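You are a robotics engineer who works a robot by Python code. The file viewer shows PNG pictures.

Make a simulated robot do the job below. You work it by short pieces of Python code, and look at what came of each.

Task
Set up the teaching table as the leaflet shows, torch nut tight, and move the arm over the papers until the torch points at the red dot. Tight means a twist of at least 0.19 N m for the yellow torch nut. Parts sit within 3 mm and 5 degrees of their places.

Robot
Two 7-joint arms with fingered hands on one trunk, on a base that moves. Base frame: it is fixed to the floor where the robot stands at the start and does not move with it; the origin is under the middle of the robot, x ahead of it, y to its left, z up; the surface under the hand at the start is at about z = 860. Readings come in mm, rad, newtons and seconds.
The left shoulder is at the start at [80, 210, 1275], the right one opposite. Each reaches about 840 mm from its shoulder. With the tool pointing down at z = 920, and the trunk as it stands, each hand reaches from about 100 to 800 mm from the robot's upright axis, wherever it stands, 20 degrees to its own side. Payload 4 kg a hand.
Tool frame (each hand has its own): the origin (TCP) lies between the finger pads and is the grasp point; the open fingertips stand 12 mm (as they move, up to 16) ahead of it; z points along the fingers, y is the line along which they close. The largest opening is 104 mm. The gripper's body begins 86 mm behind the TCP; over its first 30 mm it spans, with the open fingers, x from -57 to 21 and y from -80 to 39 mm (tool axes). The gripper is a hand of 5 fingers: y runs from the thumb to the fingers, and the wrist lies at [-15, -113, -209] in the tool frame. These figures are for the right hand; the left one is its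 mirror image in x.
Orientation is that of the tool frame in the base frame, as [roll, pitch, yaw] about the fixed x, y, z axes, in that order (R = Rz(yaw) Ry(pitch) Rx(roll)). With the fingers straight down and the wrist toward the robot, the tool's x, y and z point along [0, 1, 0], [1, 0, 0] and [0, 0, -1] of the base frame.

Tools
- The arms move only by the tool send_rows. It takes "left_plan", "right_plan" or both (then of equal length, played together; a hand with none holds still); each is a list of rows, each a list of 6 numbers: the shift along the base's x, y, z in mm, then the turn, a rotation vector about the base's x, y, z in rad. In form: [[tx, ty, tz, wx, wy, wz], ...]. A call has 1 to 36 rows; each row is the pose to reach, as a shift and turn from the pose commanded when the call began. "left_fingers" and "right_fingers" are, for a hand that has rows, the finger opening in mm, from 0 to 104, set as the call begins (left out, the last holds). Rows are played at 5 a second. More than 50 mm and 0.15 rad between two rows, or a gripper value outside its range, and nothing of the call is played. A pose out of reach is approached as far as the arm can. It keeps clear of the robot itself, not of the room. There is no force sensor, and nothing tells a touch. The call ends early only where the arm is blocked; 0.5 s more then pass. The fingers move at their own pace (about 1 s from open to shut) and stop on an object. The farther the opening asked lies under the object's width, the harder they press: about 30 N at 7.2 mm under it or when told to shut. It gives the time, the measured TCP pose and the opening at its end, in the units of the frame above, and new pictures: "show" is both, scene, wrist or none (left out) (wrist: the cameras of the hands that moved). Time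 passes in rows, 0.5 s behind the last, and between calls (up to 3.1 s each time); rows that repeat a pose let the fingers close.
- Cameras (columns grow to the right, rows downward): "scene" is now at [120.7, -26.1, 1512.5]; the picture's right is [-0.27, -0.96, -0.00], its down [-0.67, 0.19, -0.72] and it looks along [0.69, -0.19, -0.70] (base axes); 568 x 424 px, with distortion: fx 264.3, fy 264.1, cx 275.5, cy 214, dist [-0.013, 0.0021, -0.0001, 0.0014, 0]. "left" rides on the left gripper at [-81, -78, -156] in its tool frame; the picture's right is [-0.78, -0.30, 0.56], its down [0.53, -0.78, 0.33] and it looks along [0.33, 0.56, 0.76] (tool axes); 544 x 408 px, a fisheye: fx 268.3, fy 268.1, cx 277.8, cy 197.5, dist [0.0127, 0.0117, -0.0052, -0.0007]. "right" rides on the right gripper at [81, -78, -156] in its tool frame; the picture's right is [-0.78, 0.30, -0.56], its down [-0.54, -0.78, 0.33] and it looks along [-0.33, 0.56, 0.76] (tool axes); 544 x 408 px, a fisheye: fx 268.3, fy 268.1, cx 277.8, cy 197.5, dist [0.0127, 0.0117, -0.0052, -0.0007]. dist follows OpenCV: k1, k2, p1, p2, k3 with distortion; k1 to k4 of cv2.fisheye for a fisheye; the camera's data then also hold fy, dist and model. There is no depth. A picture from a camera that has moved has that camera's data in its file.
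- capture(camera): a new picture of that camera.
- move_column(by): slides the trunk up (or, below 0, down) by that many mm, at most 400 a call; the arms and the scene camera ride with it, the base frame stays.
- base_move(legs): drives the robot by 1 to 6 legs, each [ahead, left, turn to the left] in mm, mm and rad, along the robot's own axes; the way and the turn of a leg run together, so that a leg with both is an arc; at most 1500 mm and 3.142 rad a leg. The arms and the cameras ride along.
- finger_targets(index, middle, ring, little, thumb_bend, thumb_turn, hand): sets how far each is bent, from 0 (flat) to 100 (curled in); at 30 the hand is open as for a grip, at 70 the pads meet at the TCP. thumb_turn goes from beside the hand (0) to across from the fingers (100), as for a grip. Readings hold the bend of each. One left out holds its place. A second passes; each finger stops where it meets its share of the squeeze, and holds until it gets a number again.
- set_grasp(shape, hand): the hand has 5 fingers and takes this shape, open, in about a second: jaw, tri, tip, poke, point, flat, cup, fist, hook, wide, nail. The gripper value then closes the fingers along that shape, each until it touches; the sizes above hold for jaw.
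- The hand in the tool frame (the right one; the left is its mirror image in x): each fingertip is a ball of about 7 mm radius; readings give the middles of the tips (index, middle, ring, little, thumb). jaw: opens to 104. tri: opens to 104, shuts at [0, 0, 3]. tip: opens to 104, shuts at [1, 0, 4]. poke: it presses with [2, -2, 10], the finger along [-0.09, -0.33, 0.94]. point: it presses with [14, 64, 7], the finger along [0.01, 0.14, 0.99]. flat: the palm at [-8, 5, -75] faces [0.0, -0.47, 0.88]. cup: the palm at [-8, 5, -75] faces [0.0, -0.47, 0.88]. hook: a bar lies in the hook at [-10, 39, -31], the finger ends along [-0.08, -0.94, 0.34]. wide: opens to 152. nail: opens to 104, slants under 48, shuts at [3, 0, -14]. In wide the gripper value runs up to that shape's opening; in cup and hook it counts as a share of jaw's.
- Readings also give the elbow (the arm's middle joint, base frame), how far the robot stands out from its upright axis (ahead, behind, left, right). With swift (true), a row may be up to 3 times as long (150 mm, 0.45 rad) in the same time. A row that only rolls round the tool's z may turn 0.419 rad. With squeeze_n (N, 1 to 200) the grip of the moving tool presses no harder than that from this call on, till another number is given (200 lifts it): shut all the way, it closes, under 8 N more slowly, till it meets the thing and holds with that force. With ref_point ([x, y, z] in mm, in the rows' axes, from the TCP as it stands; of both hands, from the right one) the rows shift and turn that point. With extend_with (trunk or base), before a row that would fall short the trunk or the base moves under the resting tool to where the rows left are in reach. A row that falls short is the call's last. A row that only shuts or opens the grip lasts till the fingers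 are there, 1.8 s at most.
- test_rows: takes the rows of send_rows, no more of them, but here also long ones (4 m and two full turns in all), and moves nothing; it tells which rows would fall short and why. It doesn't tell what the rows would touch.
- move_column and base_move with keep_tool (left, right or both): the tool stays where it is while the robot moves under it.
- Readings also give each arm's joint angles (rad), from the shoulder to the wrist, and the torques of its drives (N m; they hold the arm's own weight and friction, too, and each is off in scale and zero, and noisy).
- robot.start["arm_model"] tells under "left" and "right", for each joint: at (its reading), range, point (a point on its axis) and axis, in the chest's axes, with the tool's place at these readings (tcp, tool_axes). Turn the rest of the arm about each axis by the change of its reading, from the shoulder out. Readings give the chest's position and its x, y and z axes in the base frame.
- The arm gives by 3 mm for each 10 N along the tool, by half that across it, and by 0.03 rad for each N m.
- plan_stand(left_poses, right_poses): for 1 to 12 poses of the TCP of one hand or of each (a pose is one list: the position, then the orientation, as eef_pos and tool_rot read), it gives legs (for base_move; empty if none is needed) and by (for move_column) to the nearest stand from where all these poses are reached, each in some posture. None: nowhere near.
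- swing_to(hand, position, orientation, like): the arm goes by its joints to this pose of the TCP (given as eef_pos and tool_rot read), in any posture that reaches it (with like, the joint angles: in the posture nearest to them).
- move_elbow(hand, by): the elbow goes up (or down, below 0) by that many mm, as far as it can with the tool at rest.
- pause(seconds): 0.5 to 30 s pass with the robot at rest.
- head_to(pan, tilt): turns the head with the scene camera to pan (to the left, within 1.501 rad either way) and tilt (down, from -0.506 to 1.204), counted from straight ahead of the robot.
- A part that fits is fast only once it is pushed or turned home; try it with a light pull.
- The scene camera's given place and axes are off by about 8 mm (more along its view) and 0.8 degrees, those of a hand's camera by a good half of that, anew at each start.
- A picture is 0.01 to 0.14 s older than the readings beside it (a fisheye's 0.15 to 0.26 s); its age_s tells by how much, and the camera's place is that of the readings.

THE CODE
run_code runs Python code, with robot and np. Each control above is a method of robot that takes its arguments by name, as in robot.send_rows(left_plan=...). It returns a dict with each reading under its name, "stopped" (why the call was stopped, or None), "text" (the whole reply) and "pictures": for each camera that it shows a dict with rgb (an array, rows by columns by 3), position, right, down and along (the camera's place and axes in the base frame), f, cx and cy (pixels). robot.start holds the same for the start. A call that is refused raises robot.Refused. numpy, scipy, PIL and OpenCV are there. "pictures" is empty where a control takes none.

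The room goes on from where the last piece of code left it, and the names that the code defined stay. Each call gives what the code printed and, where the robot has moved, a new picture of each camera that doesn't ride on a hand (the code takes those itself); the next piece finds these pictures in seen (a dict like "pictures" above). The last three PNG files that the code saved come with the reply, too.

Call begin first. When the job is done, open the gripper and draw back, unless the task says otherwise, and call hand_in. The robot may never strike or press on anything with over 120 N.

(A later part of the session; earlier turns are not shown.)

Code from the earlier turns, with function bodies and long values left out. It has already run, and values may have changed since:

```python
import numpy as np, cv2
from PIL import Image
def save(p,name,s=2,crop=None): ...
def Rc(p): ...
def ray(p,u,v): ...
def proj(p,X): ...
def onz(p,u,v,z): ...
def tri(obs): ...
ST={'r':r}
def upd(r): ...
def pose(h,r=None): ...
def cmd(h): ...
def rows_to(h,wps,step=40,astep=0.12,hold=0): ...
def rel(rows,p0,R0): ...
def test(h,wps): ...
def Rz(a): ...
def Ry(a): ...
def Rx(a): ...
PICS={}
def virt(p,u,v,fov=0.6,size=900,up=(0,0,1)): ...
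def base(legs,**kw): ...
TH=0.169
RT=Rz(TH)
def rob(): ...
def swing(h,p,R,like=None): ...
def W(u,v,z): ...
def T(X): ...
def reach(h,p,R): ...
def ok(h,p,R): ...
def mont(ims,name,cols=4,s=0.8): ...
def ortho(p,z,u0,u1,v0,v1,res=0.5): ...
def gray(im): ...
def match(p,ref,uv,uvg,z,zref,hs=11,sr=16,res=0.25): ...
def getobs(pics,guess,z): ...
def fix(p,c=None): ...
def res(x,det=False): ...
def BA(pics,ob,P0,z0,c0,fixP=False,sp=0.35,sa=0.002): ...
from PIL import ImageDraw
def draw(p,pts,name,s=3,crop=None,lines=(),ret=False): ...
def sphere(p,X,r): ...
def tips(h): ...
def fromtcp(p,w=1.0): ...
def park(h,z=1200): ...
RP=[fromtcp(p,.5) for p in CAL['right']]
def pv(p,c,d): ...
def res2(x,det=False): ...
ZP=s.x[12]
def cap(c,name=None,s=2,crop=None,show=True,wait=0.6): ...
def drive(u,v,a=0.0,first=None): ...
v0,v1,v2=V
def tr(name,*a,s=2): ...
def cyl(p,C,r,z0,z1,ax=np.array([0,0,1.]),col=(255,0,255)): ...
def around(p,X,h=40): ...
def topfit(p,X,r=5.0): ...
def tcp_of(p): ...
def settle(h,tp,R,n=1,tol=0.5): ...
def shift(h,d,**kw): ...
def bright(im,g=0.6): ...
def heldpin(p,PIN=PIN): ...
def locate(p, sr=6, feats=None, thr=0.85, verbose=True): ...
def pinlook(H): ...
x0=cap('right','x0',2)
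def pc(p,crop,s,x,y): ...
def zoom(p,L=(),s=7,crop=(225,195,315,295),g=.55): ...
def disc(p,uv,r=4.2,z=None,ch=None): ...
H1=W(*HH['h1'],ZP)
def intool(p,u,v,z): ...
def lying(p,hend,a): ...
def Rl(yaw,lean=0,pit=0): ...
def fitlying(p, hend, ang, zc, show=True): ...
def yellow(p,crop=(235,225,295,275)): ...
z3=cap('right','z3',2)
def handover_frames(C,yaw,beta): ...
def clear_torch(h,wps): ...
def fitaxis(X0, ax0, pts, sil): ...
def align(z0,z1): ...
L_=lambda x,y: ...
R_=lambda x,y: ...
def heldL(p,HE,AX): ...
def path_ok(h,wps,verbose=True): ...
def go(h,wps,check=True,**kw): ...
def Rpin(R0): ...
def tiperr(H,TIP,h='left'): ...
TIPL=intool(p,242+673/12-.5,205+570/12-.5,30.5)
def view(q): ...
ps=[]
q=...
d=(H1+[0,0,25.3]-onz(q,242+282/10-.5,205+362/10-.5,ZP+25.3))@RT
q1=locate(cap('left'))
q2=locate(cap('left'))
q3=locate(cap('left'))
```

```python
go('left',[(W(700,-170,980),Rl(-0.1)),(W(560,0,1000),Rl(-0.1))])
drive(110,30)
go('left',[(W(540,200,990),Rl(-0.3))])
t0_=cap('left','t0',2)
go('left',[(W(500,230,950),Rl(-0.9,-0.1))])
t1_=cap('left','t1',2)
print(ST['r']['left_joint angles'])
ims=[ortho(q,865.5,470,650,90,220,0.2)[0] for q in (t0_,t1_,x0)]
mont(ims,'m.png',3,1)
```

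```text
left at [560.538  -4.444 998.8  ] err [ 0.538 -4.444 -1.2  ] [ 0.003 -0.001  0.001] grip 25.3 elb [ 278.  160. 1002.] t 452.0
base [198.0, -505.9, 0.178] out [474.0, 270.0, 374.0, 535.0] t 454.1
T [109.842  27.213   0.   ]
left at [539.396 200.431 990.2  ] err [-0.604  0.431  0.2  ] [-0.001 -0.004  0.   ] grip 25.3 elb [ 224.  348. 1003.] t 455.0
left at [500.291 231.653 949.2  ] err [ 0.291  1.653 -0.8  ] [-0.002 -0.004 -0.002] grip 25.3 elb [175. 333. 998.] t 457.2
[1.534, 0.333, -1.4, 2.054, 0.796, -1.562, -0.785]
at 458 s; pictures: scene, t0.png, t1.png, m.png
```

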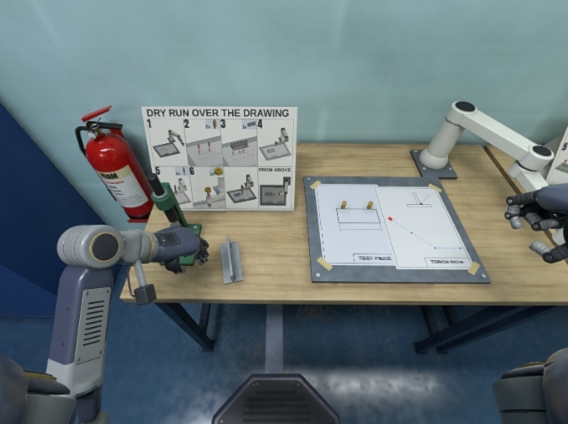

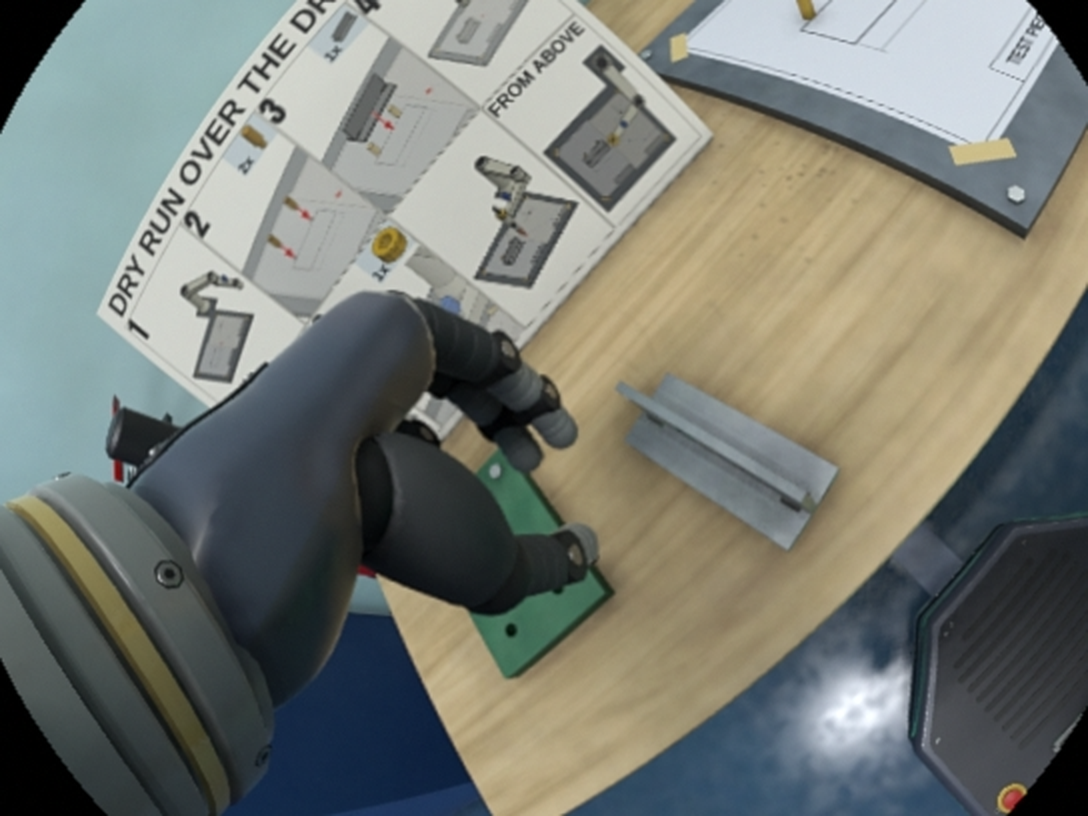

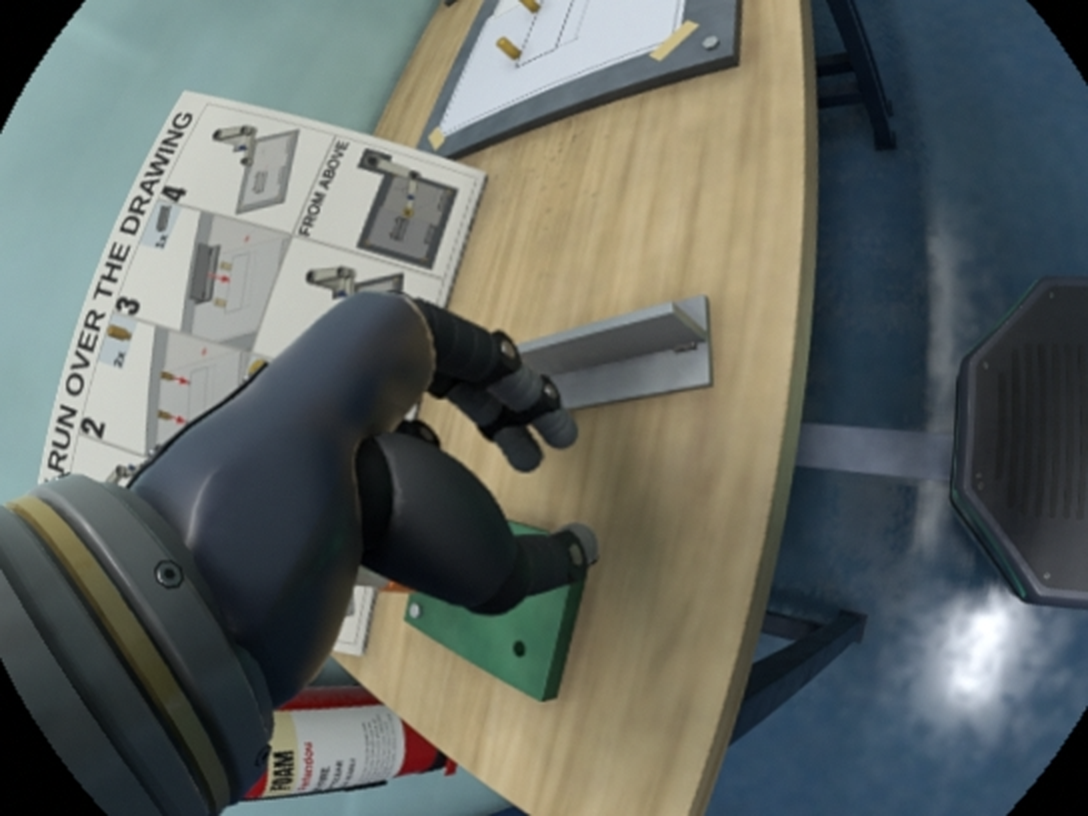

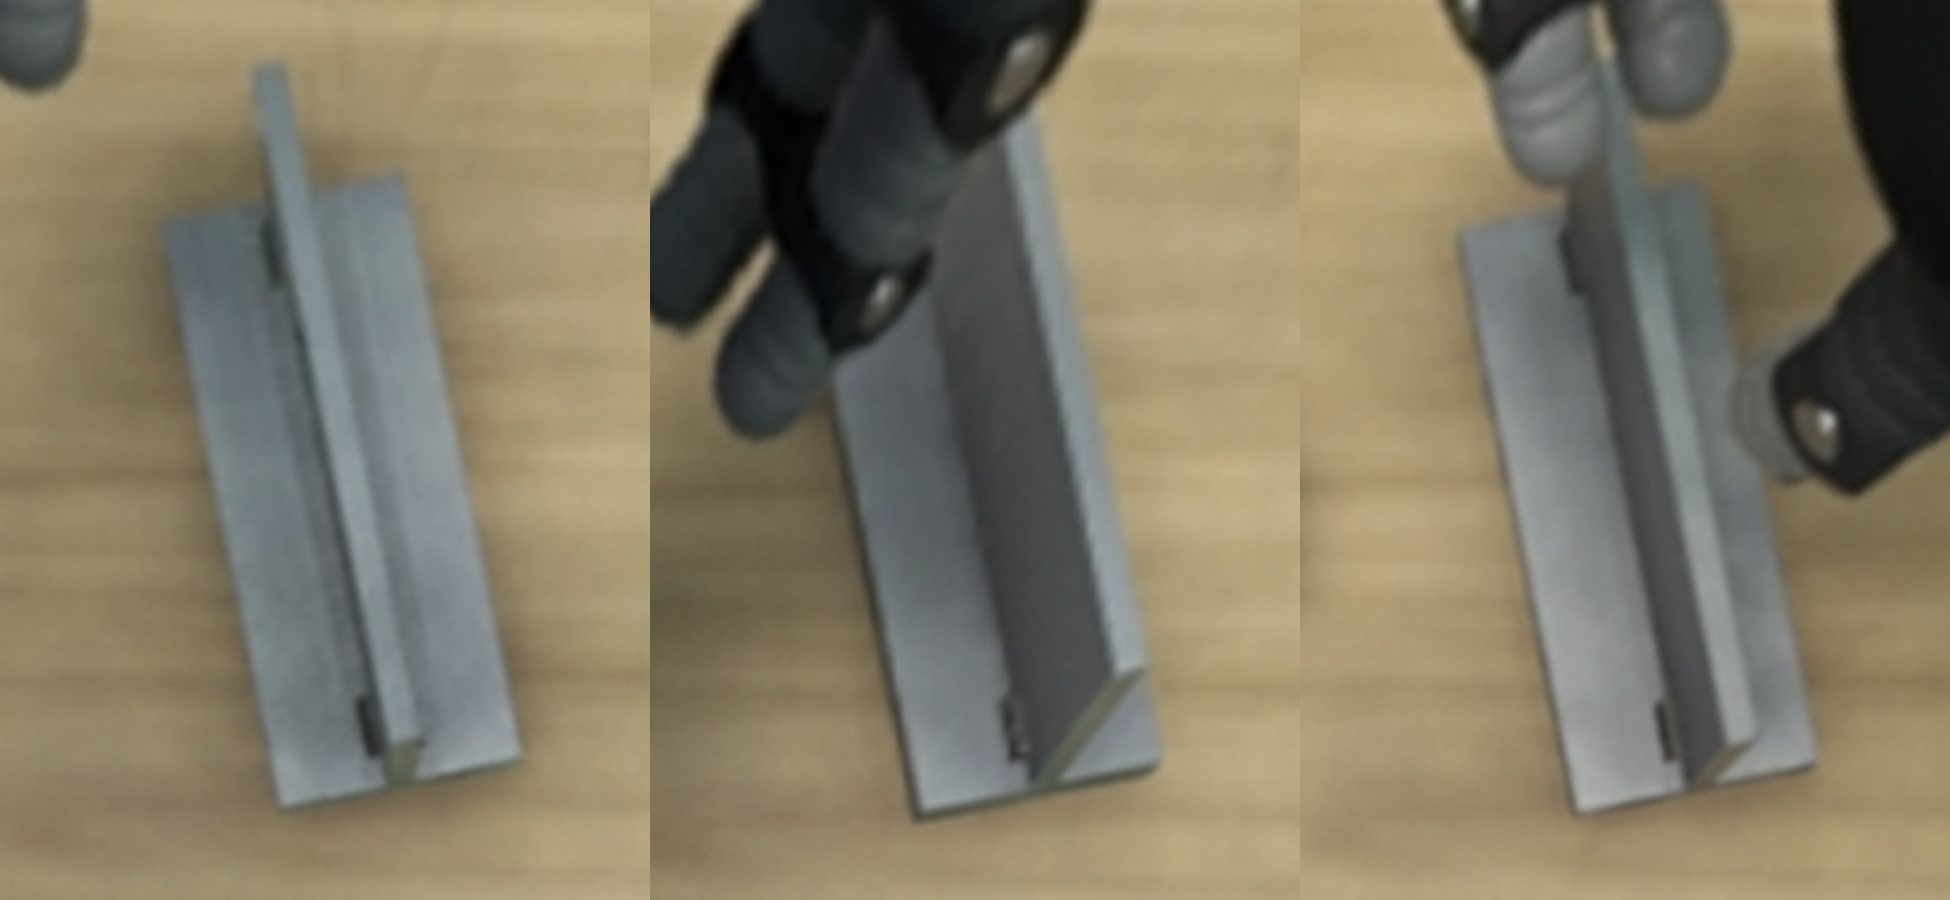

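```python
ims=[ortho(q,865.5,470,650,90,220,0.25)[0] for q in (z3,fix(fromtcp(PICS['a1'],.5)),v0,PICS['htri'])]
mont(ims,'m.png',4,0.9)
q=fix(fromtcp(PICS['a2'],.5))
Image.fromarray(virt(q,215,68,0.5,900)).save('c.png')
Image.fromarray(ortho(locate(fix(RP[2]),verbose=False),ZP,660,750,-300,-140,0.125)[0]).save('c2.png')
```

```text
at 458 s; pictures: m.png, c.png, c2.png
```

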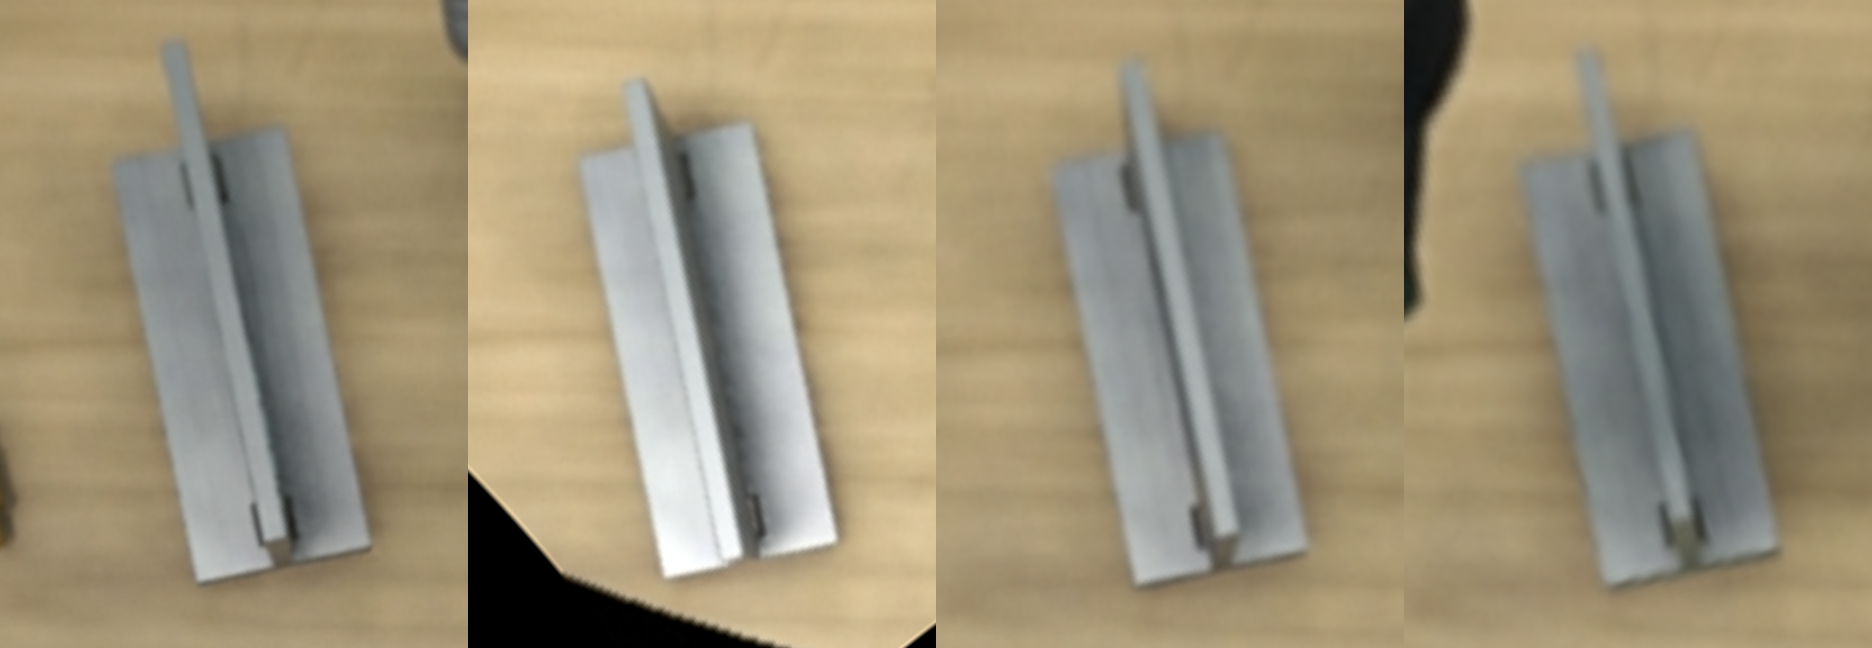

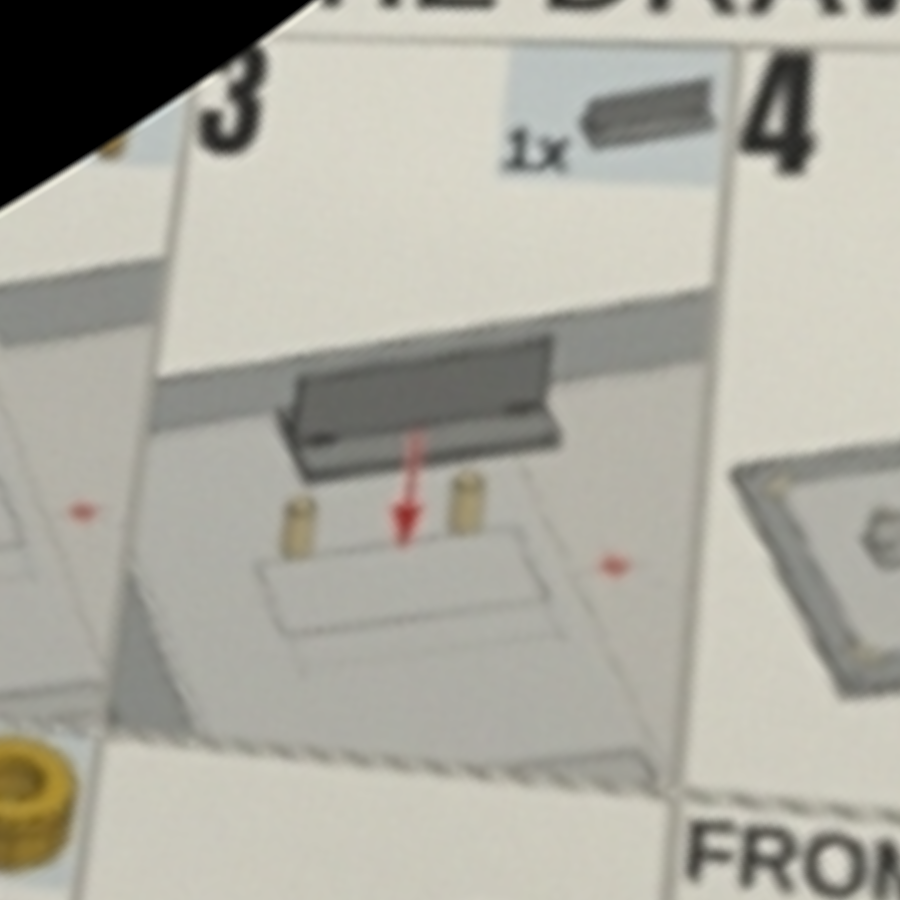

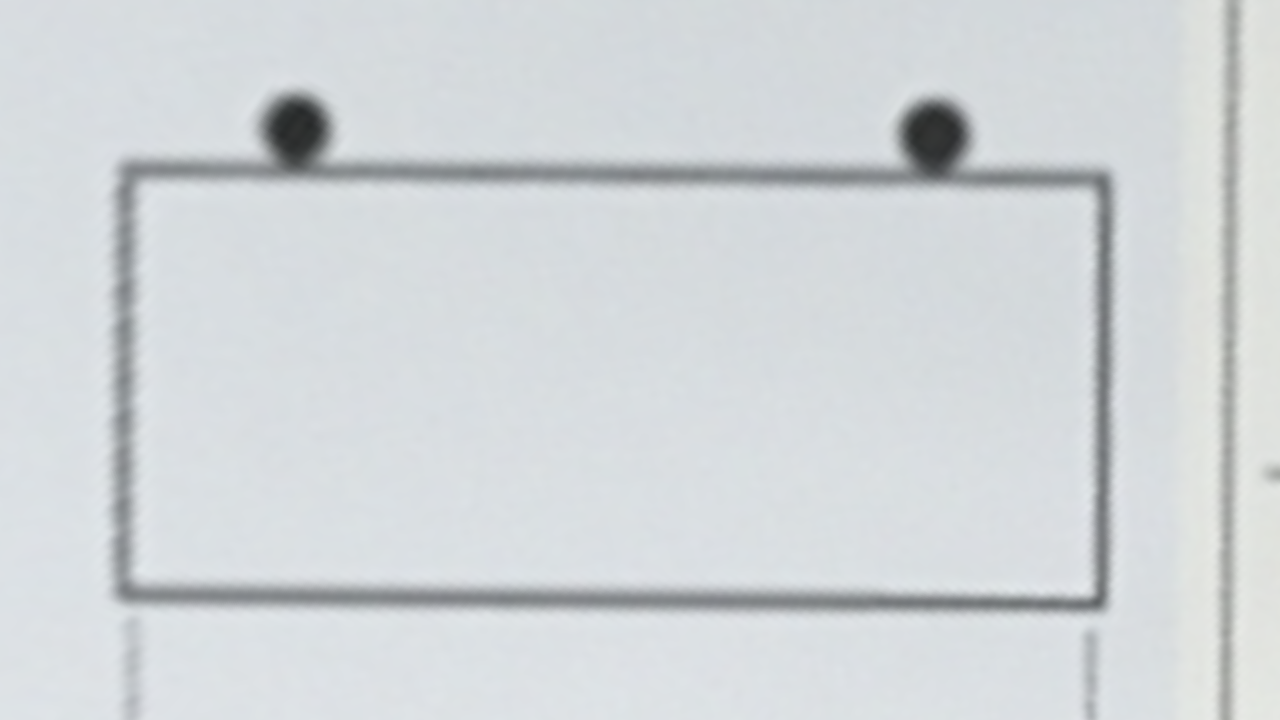

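```python
TC=np.array([551.2,152.0]);TA=0.198
RG=Rl(TA-np.pi/2,-0.22);B3=np.array([0,0,3.6])
gp=W(*TC,886)-RG@B3
wp=[(gp+[0,0,60]-RT@[20,0,0],RG),(gp+[0,0,32],RG)]
print(clear_torch('left',wp+[(gp,RG)]))
go('left',wp,fing=30,step=20)
p=cap('left');t,R=tcp_of(p);print((t-gp)@RT,ST['r']['left_joint angles'])
def tee(C,R):
    f=lambda x,y,z:C+R@np.array([x,y,z])
    return [np.array([f(*q) for q in [(-60,-25,6),(60,-25,6),(60,25,6),(-60,25,6),(-60,-25,6)]]),(np.array([f(*q) for q in [(-60,-3,40),(60,-3,40),(60,3,40),(-60,3,40),(-60,-3,40),(-60,-3,6),(-60,3,6),(-60,3,40)]]),(0,255,255))]
def dense(L):
    out=[]
    for l in L:
        col=(255,0,255)
        if isinstance(l,tuple): l,col=l
        out.append((np.vstack([np.linspace(l[i],l[i+1],10) for i in range(len(l)-1)]),col))
    return out
draw(p,p['tips'],'c.png',5,(200,130,420,330),dense(tee(W(*TC,859.5),Rz(TH+TA))))
```

```text
56.306467492431096
left at [549.711 150.89  920.7  ] err [-0.719 -0.955 -0.813] [ 0.001  0.004 -0.003] grip 26.5 elb [ 243.  376. 1017.] t 459.7
[-0.742 -1.086 32.002] [1.051, 0.525, -1.311, 1.789, 0.96, -1.36, -1.025]
at 460 s; pictures: scene, c.png
```

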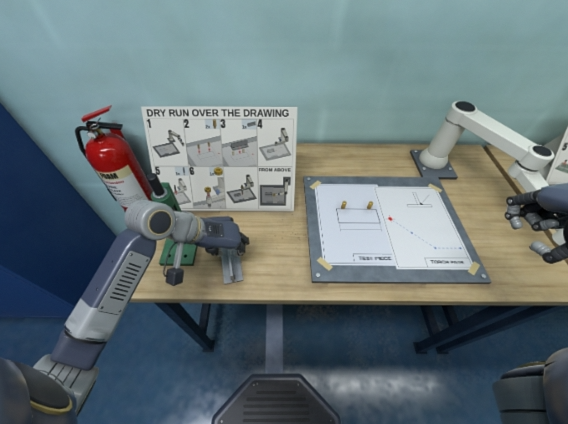

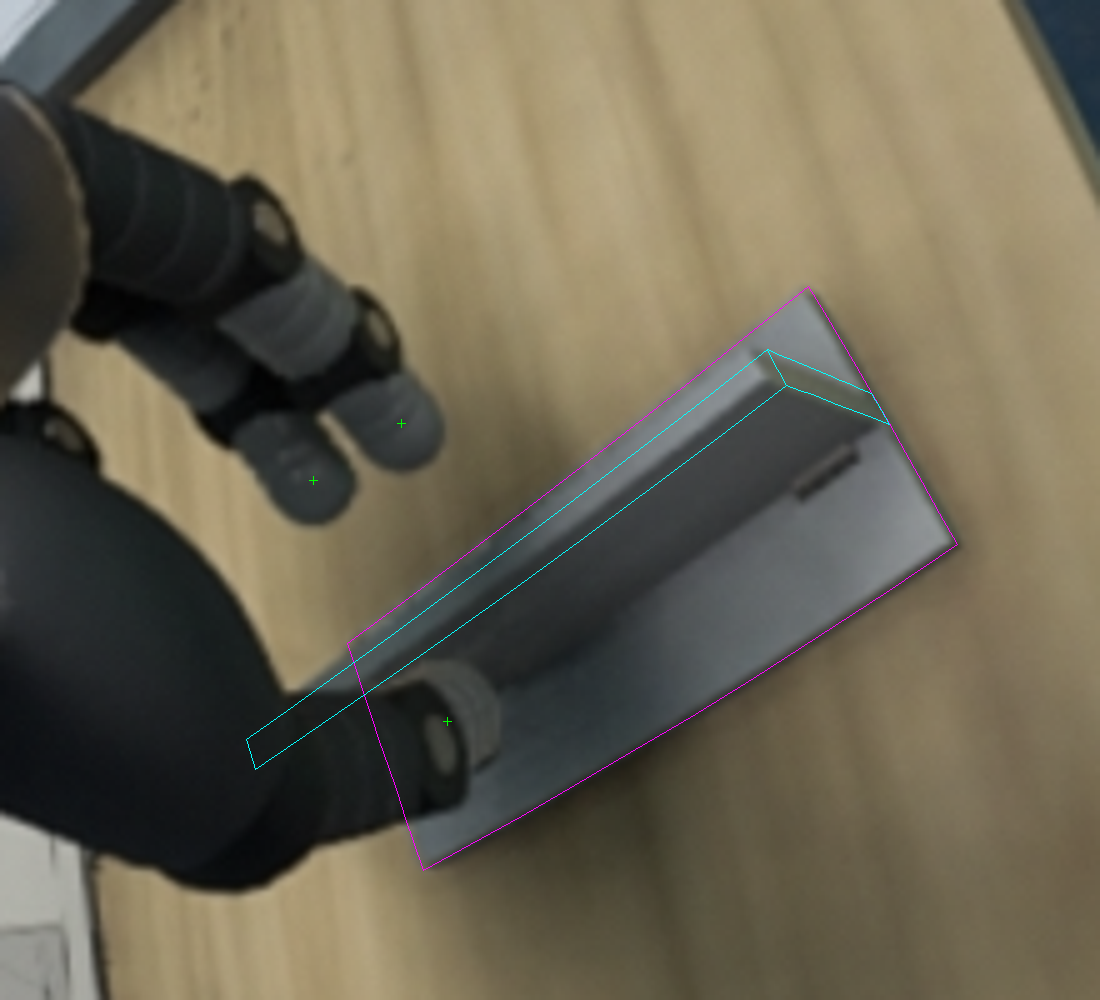

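```python
def tee(C,R,H=46):
    f=lambda x,y,z:C+R@np.array([x,y,z])
    return dense([np.array([f(*q) for q in [(-60,-25,6),(60,-25,6),(60,25,6),(-60,25,6),(-60,-25,6)]]),(np.array([f(*q) for q in [(-60,-3,H),(60,-3,H),(60,3,H),(-60,3,H),(-60,-3,H),(-60,-3,6),(-60,3,6),(-60,3,H)]]),(0,255,255))])
gp=W(*TC,887)-RG@B3
go('left',(gp+RT@[0.7,0.7,0],RG),step=8)
r=go('left',(None,None),fing=0,hold=8,squeeze_n=25);print(r['left_fingertips'])
p=cap('left');t,R=tcp_of(p)
TT=((W(*TC,859.5)-t)@R,R.T@Rz(TH+TA));print(TT[0])
def heldT(p): t,R=tcp_of(p);return tee(t+R@TT[0],R@TT[1])
ps=[p]
shift('left',[0,0,9],step=3)
for i in range(2): ps.append(cap('left',wait=1.5));print(ST['r']['left_grip_width'],ST['r']['left_joint torques'])
mont([zoom(q,heldT(q),3.2,(220,130,420,330),.8) for q in ps],'m.png',3,1)
```

```text
left at [551.033 152.693 890.6  ] err [-0.097  0.148  0.087] [ 0.001  0.004 -0.003] grip 26.5 elb [ 231.  368. 1014.] t 461.4
left at [550.703 152.547 890.5  ] err [-0.426  0.001 -0.013] [-0.002  0.005 -0.002] grip 0.0 elb [ 230.  368. 1015.] t 464.3
[[-8.5, 6.2, 5.2], [9.3, 5.9, 4.9], [24.7, -5.1, -65.0], [37.2, -5.3, -70.2], [-0.3, -9.3, 3.1]]
[-6.553  0.197 30.022]
left at [550.026 151.547 898.2  ] err [-1.104 -0.999 -1.313] [0.    0.006 0.   ] grip 0.0 elb [ 234.  369. 1014.] t 465.8
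0.0 [0.89, 6.01, 2.4, 7.08, 1.22, 1.07, -0.14]
0.0 [0.25, 5.98, 2.65, 6.87, 1.18, 1.06, -0.1]
at 469 s; pictures: scene, m.png
```

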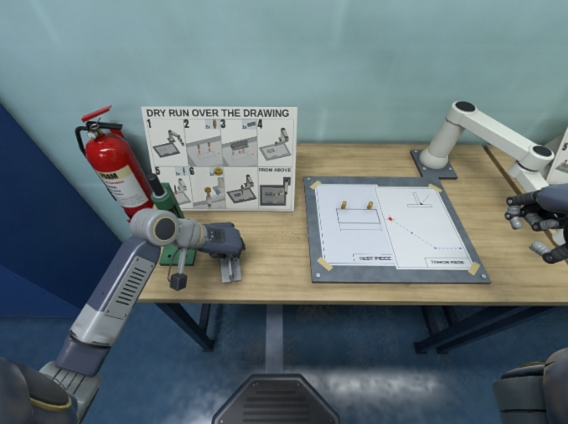

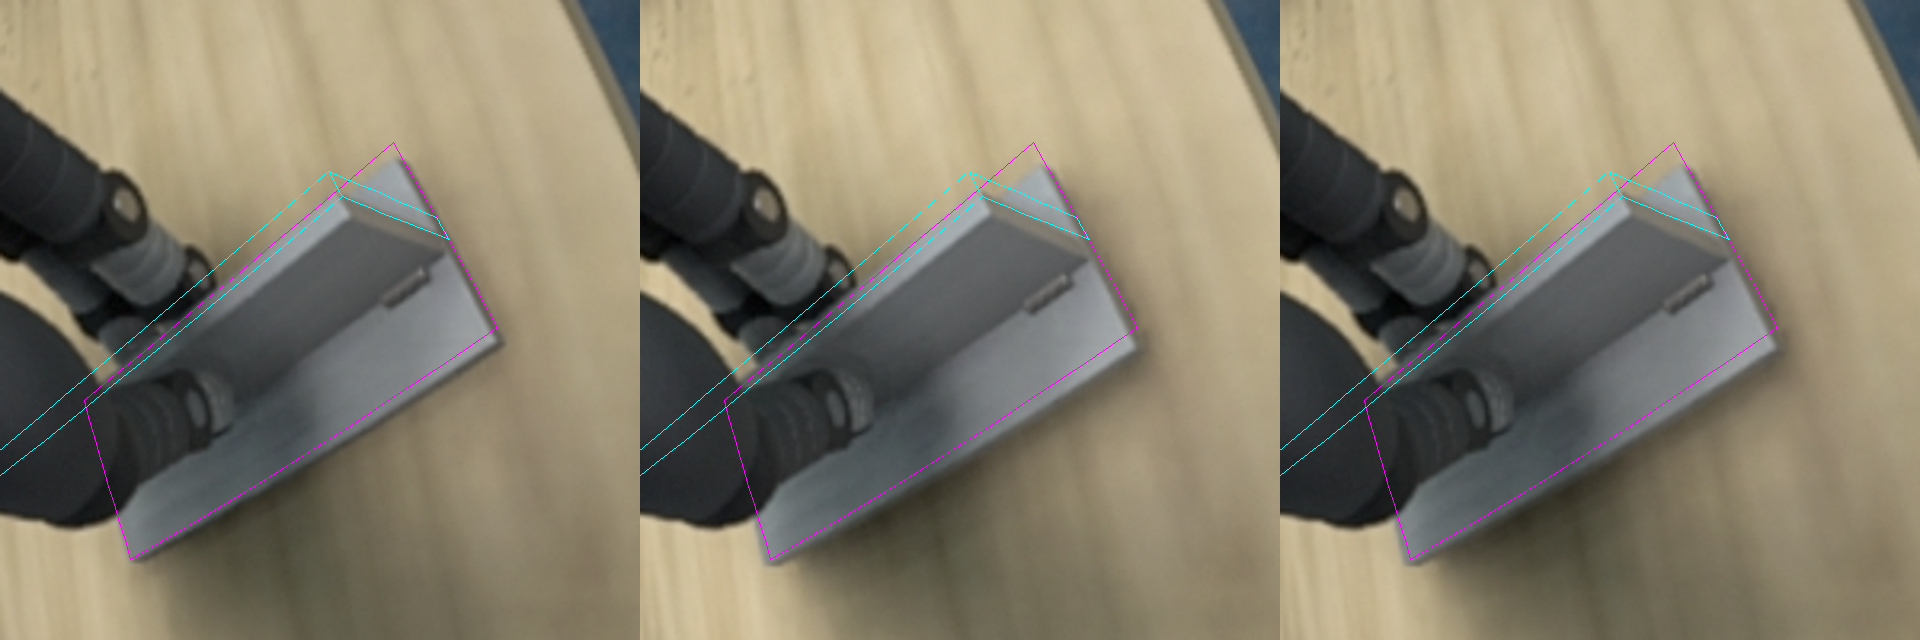

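```python
shift('left',[0,0,20],step=6)
ps=[cap('left')]
RPl=Rl(-0.0105,-0.22)
go('left',[(W(550,100,935),Rl(-1.0,-0.22)),(W(560,40,935),RPl)],step=15,astep=0.09)
ps.append(cap('left'))
drive(150,-170)
ps.append(cap('left'))
print(T(pose('left')[0]),ST['r']['left_joint angles'])
mont([zoom(q,heldT(q),3.2,(220,130,420,330),.8) for q in ps],'m.png',3,1)
```

```text
left at [552.738 151.388 919.1  ] err [ 1.608 -1.157 -0.413] [0.    0.006 0.   ] grip 0.0 elb [ 247.  377. 1021.] t 470.1
left at [558.425  40.248 935.   ] err [-1.575  0.248 -0.   ] [-0.006  0.001 -0.005] grip 0.0 elb [ 333.  266. 1022.] t 474.2
base [270.0, -694.6, 0.173] out [496.0, 270.0, 297.0, 536.0] t 477.1
T [ 149.077 -170.909    0.   ]
[ 599.031 -160.542  934.6  ] [0.045, 0.548, -1.056, 1.689, -0.169, -1.747, 0.859]
at 478 s; pictures: scene, m.png
```

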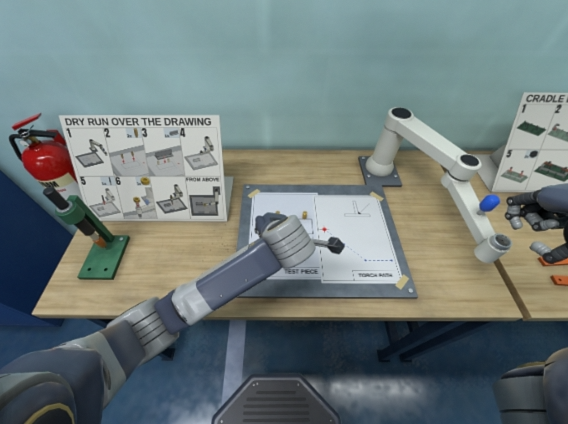

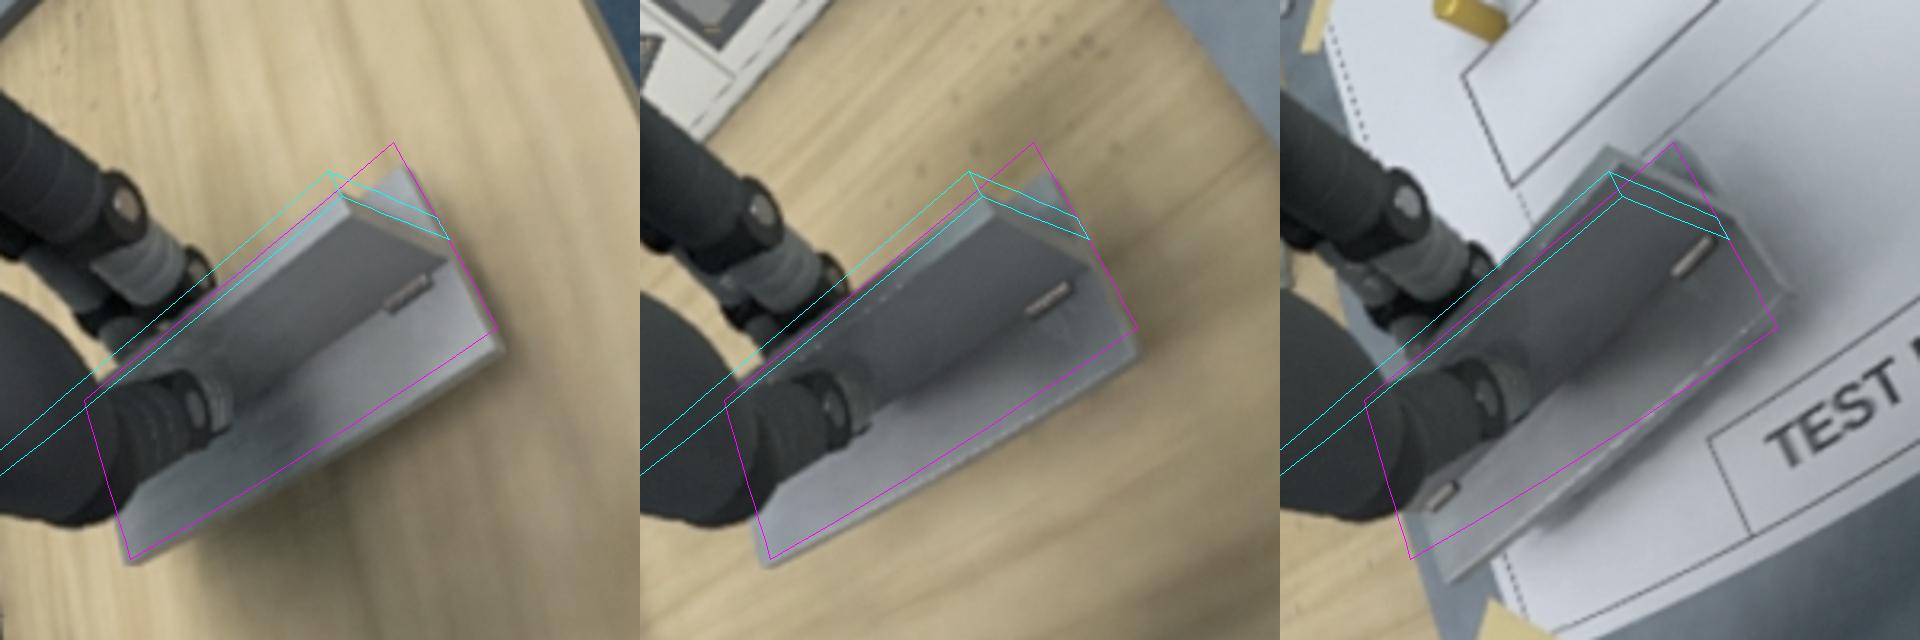

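```python
c,Rq=cmd('left')
go('left',[(W(640,-205,915),Rq)],step=12)
p0=cap('left',wait=0)
go('left',[(W(640,-205,902),Rq)],step=3)
go('left',(None,None),fing=30,hold=4)
shift('left',[0,0,40],step=10)
p=locate(cap('left'));save(p,'w.png',2)
Image.fromarray(ortho(p,ZP+6,570,750,-310,-110,0.2)[0]).save('c.png')
```

```text
left at [ 637.833 -206.625  915.1  ] err [-2.167 -1.625  0.1  ] [0. 0. 0.] grip 0.0 elb [ 408.   31. 1041.] t 479.4
left at [ 640.11  -204.579  904.7  ] err [0.11  0.421 2.7  ] [-0.003 -0.006  0.003] grip 0.0 elb [ 404.   33. 1038.] t 480.8
left at [ 639.677 -205.925  902.3  ] err [-0.323 -0.925  0.3  ] [-0.    -0.003 -0.001] grip 28.0 elb [ 404.   33. 1038.] t 483.0
left at [ 639.098 -206.942  942.5  ] err [-0.902 -1.942  0.5  ] [-0.    -0.001 -0.001] grip 28.0 elb [ 417.   26. 1049.] t 484.2
locate ['red', 'b1', 'c2', 'c4', 'weld', 't1'] d [-0.32   0.349 -0.191] [-0.  0.  0.] res 0.1
at 485 s; pictures: scene, w.png, c.png
```

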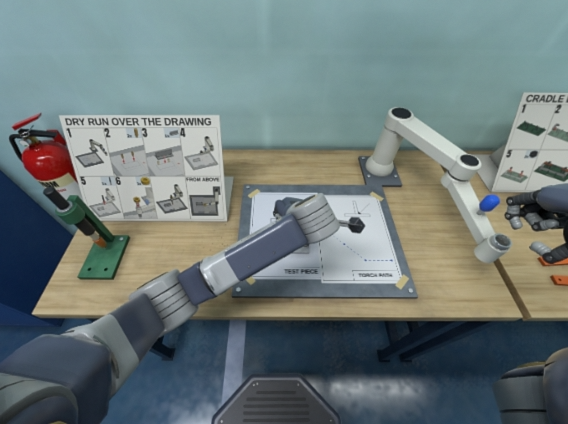

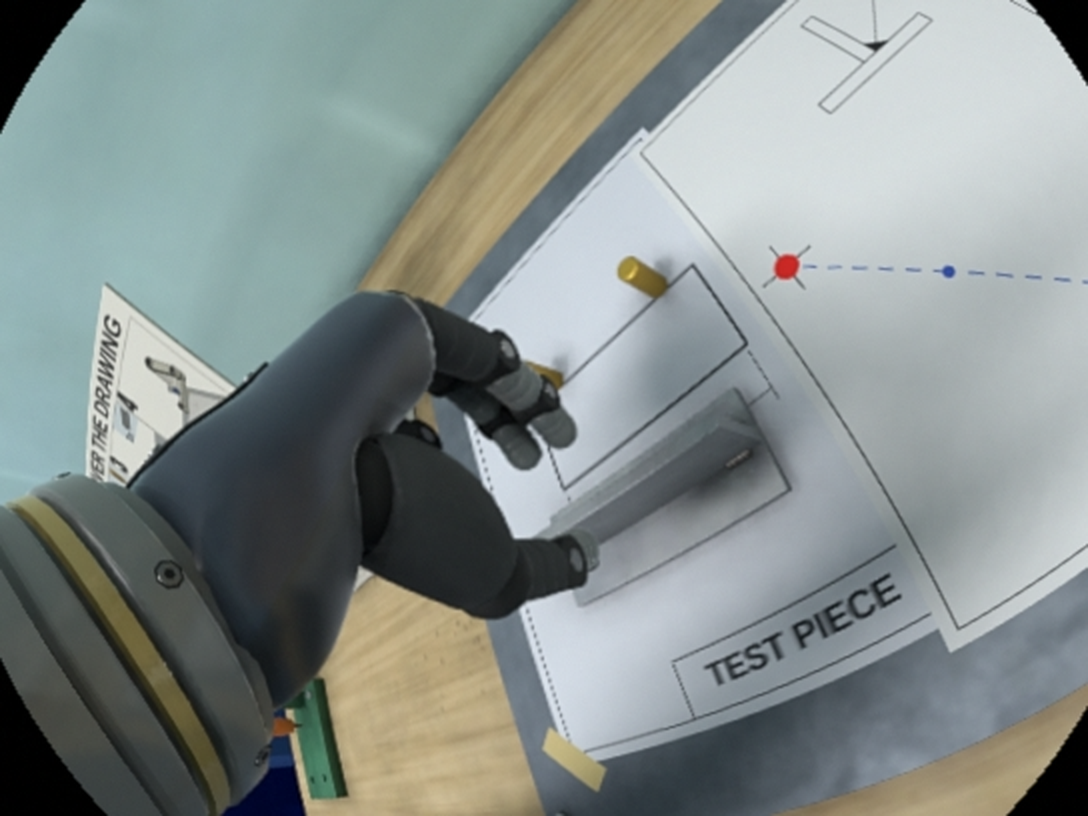

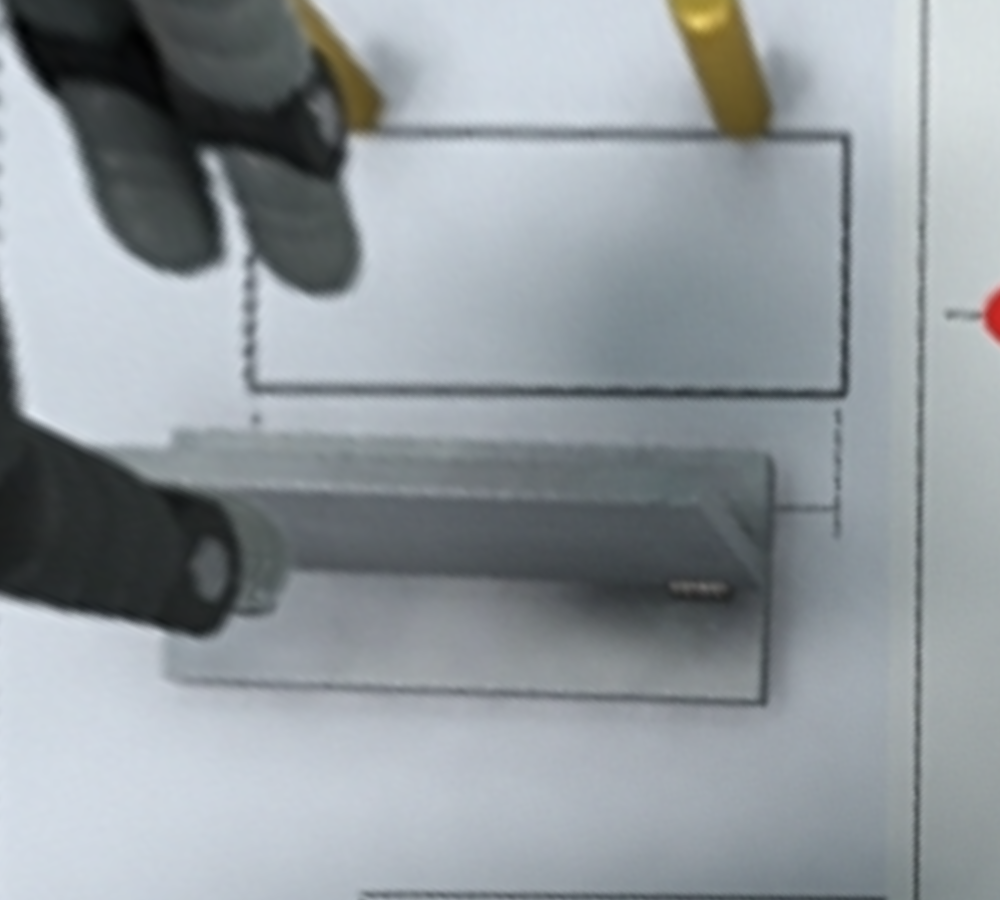

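```python
TC=np.array([637.2,-203.6]);TA=-0.04
RG=Rl(TA,-0.05);gp=W(*TC,ZP+25)-RG@B3
go('left',[(gp+[0,0,38],RG)],step=15)
go('left',[(gp+RT@[0.5,1,0],RG)],step=8)
p=locate(cap('left'));t,R=tcp_of(p);print((t-gp)@RT)
go('left',(None,None),fing=0,hold=7,squeeze_n=18)
shift('left',[0,0,2.5],quiet=True)
c,Rq=cmd('left')
go('left',(c+RT@[697-TC[0],-216.7-TC[1],0],Rz(-0.0105-TA)@Rq),step=7)
shift('left',[0,0,-2.8],quiet=True,step=1.5)
p=locate(cap('left'));save(p,'w.png',2)
def teeview(p,name='c.png'):
    im,U,V=ortho(p,ZP+6,660,750,-300,-140,0.125);im=Image.fromarray(im);d=ImageDraw.Draw(im)
    pts=[np.array([702,-216.7])+Rz(-0.0105)[:2,:2]@q for q in[(-25,-60),(25,-60),(25,60),(-25,60),(-25,-60)]]
    d.line([((-140-v)/.125,(750-u)/.125) for u,v in pts],fill=(255,0,255));im.save(name)
teeview(p)
```

```text
left at [ 635.27  -206.188  938.8  ] err [-1.923 -2.408  0.756] [-0.003 -0.     0.004] grip 28.0 elb [ 391.   52. 1031.] t 485.6
left at [ 635.821 -204.151  900.6  ] err [-1.872 -1.372  0.556] [-0.003 -0.     0.004] grip 28.0 elb [ 377.   54. 1020.] t 486.8
locate ['red', 'b1', 'c2', 'c4', 'weld'] d [-0.626  0.674 -0.041] [0. 0. 0.] res 0.08
[-0.985 -0.839  0.816]
left at [ 636.72  -205.421  900.4  ] err [-0.973 -2.641  0.356] [-0.003 -0.     0.004] grip 0.0 elb [ 374.   57. 1021.] t 490.5
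left at [ 695.976 -216.647  901.4  ] err [-1.517 -0.768 -1.144] [ 0.001 -0.001  0.001] grip 0.0 elb [ 415.   32. 1047.] t 493.4
locate ['red', 'b1', 'weld', 't1'] d [-0.521 -0.367  0.205] [-0. -0.  0.] res 0.07
at 495 s; pictures: scene, w.png, c.png
```

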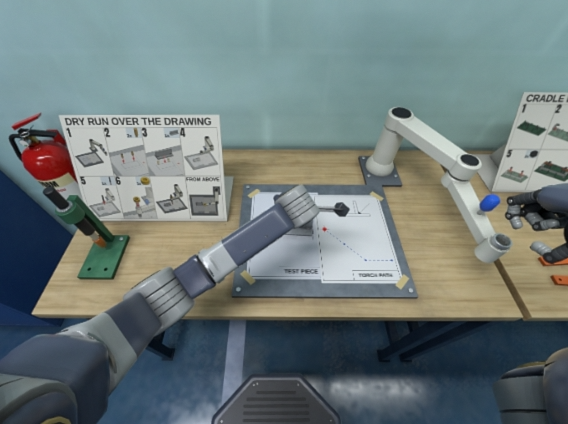

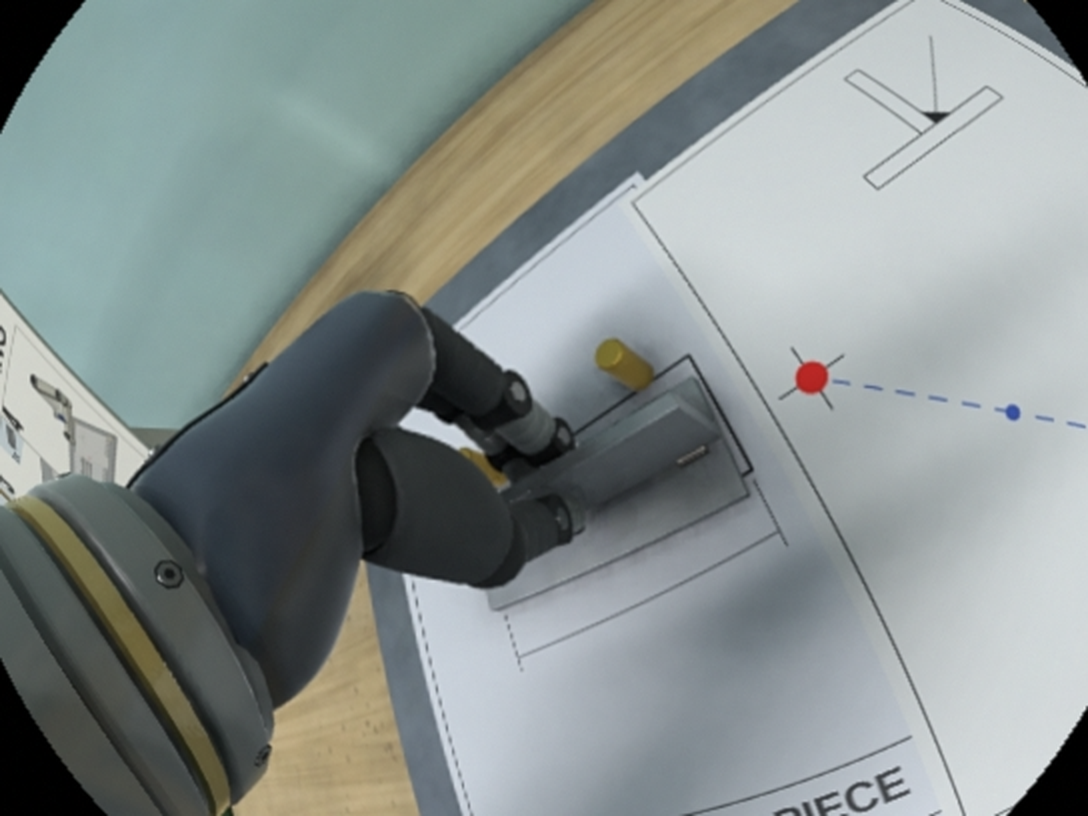

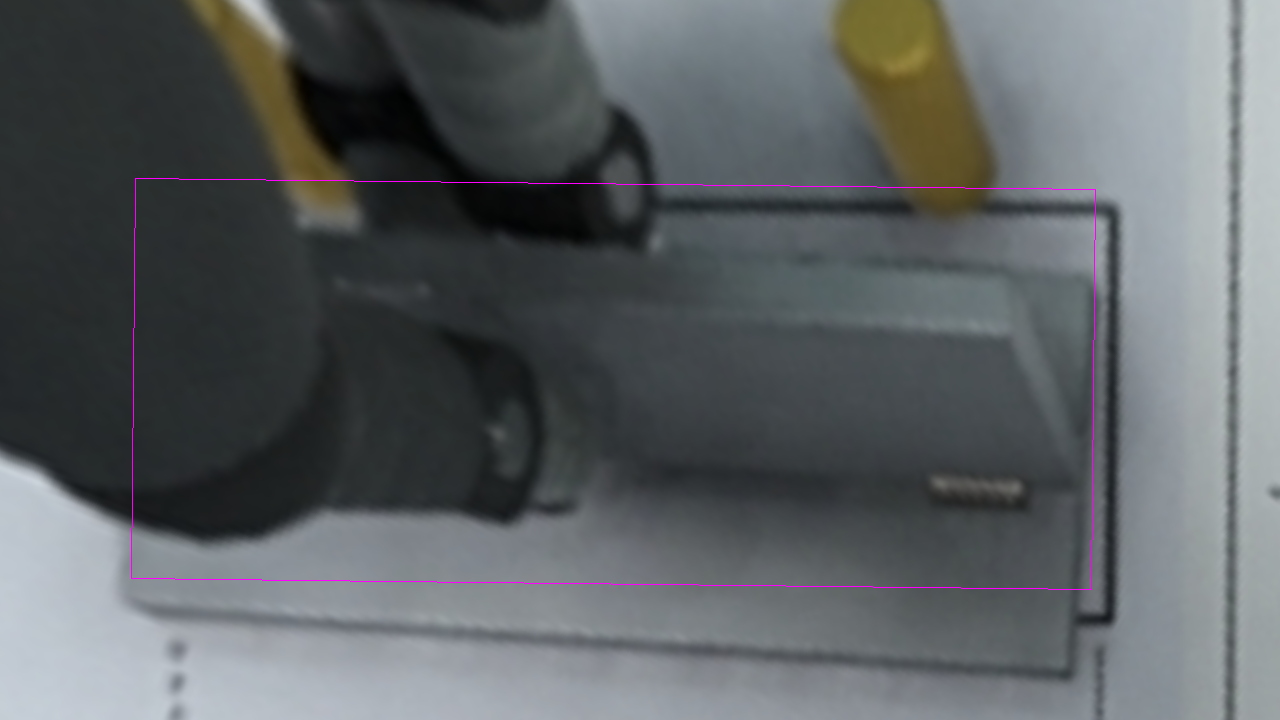

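```python
c,Rq=cmd('left')
go('left',(c+RT@[3,-1.0,0.5],Rz(0.06)@Rq),step=1.5,astep=0.02)
shift('left',[4.3,0,-0.5],step=1.2)
p=locate(cap('left'));teeview(p)
```

```text
left at [ 699.061 -218.188  900.2  ] err [-1.432 -1.308 -0.044] [-0.005  0.    -0.001] grip 0.0 elb [ 422.   26. 1051.] t 495.6
left at [ 703.963 -217.401  902.1  ] err [-0.83  -0.522  2.356] [-0.005 -0.002 -0.001] grip 0.0 elb [ 426.   27. 1054.] t 496.7
locate ['red', 'b1', 'weld'] d [ 0.054 -0.838 -0.615] [ 0.001  0.    -0.   ] res 0.11
at 497 s; pictures: scene, c.png
```

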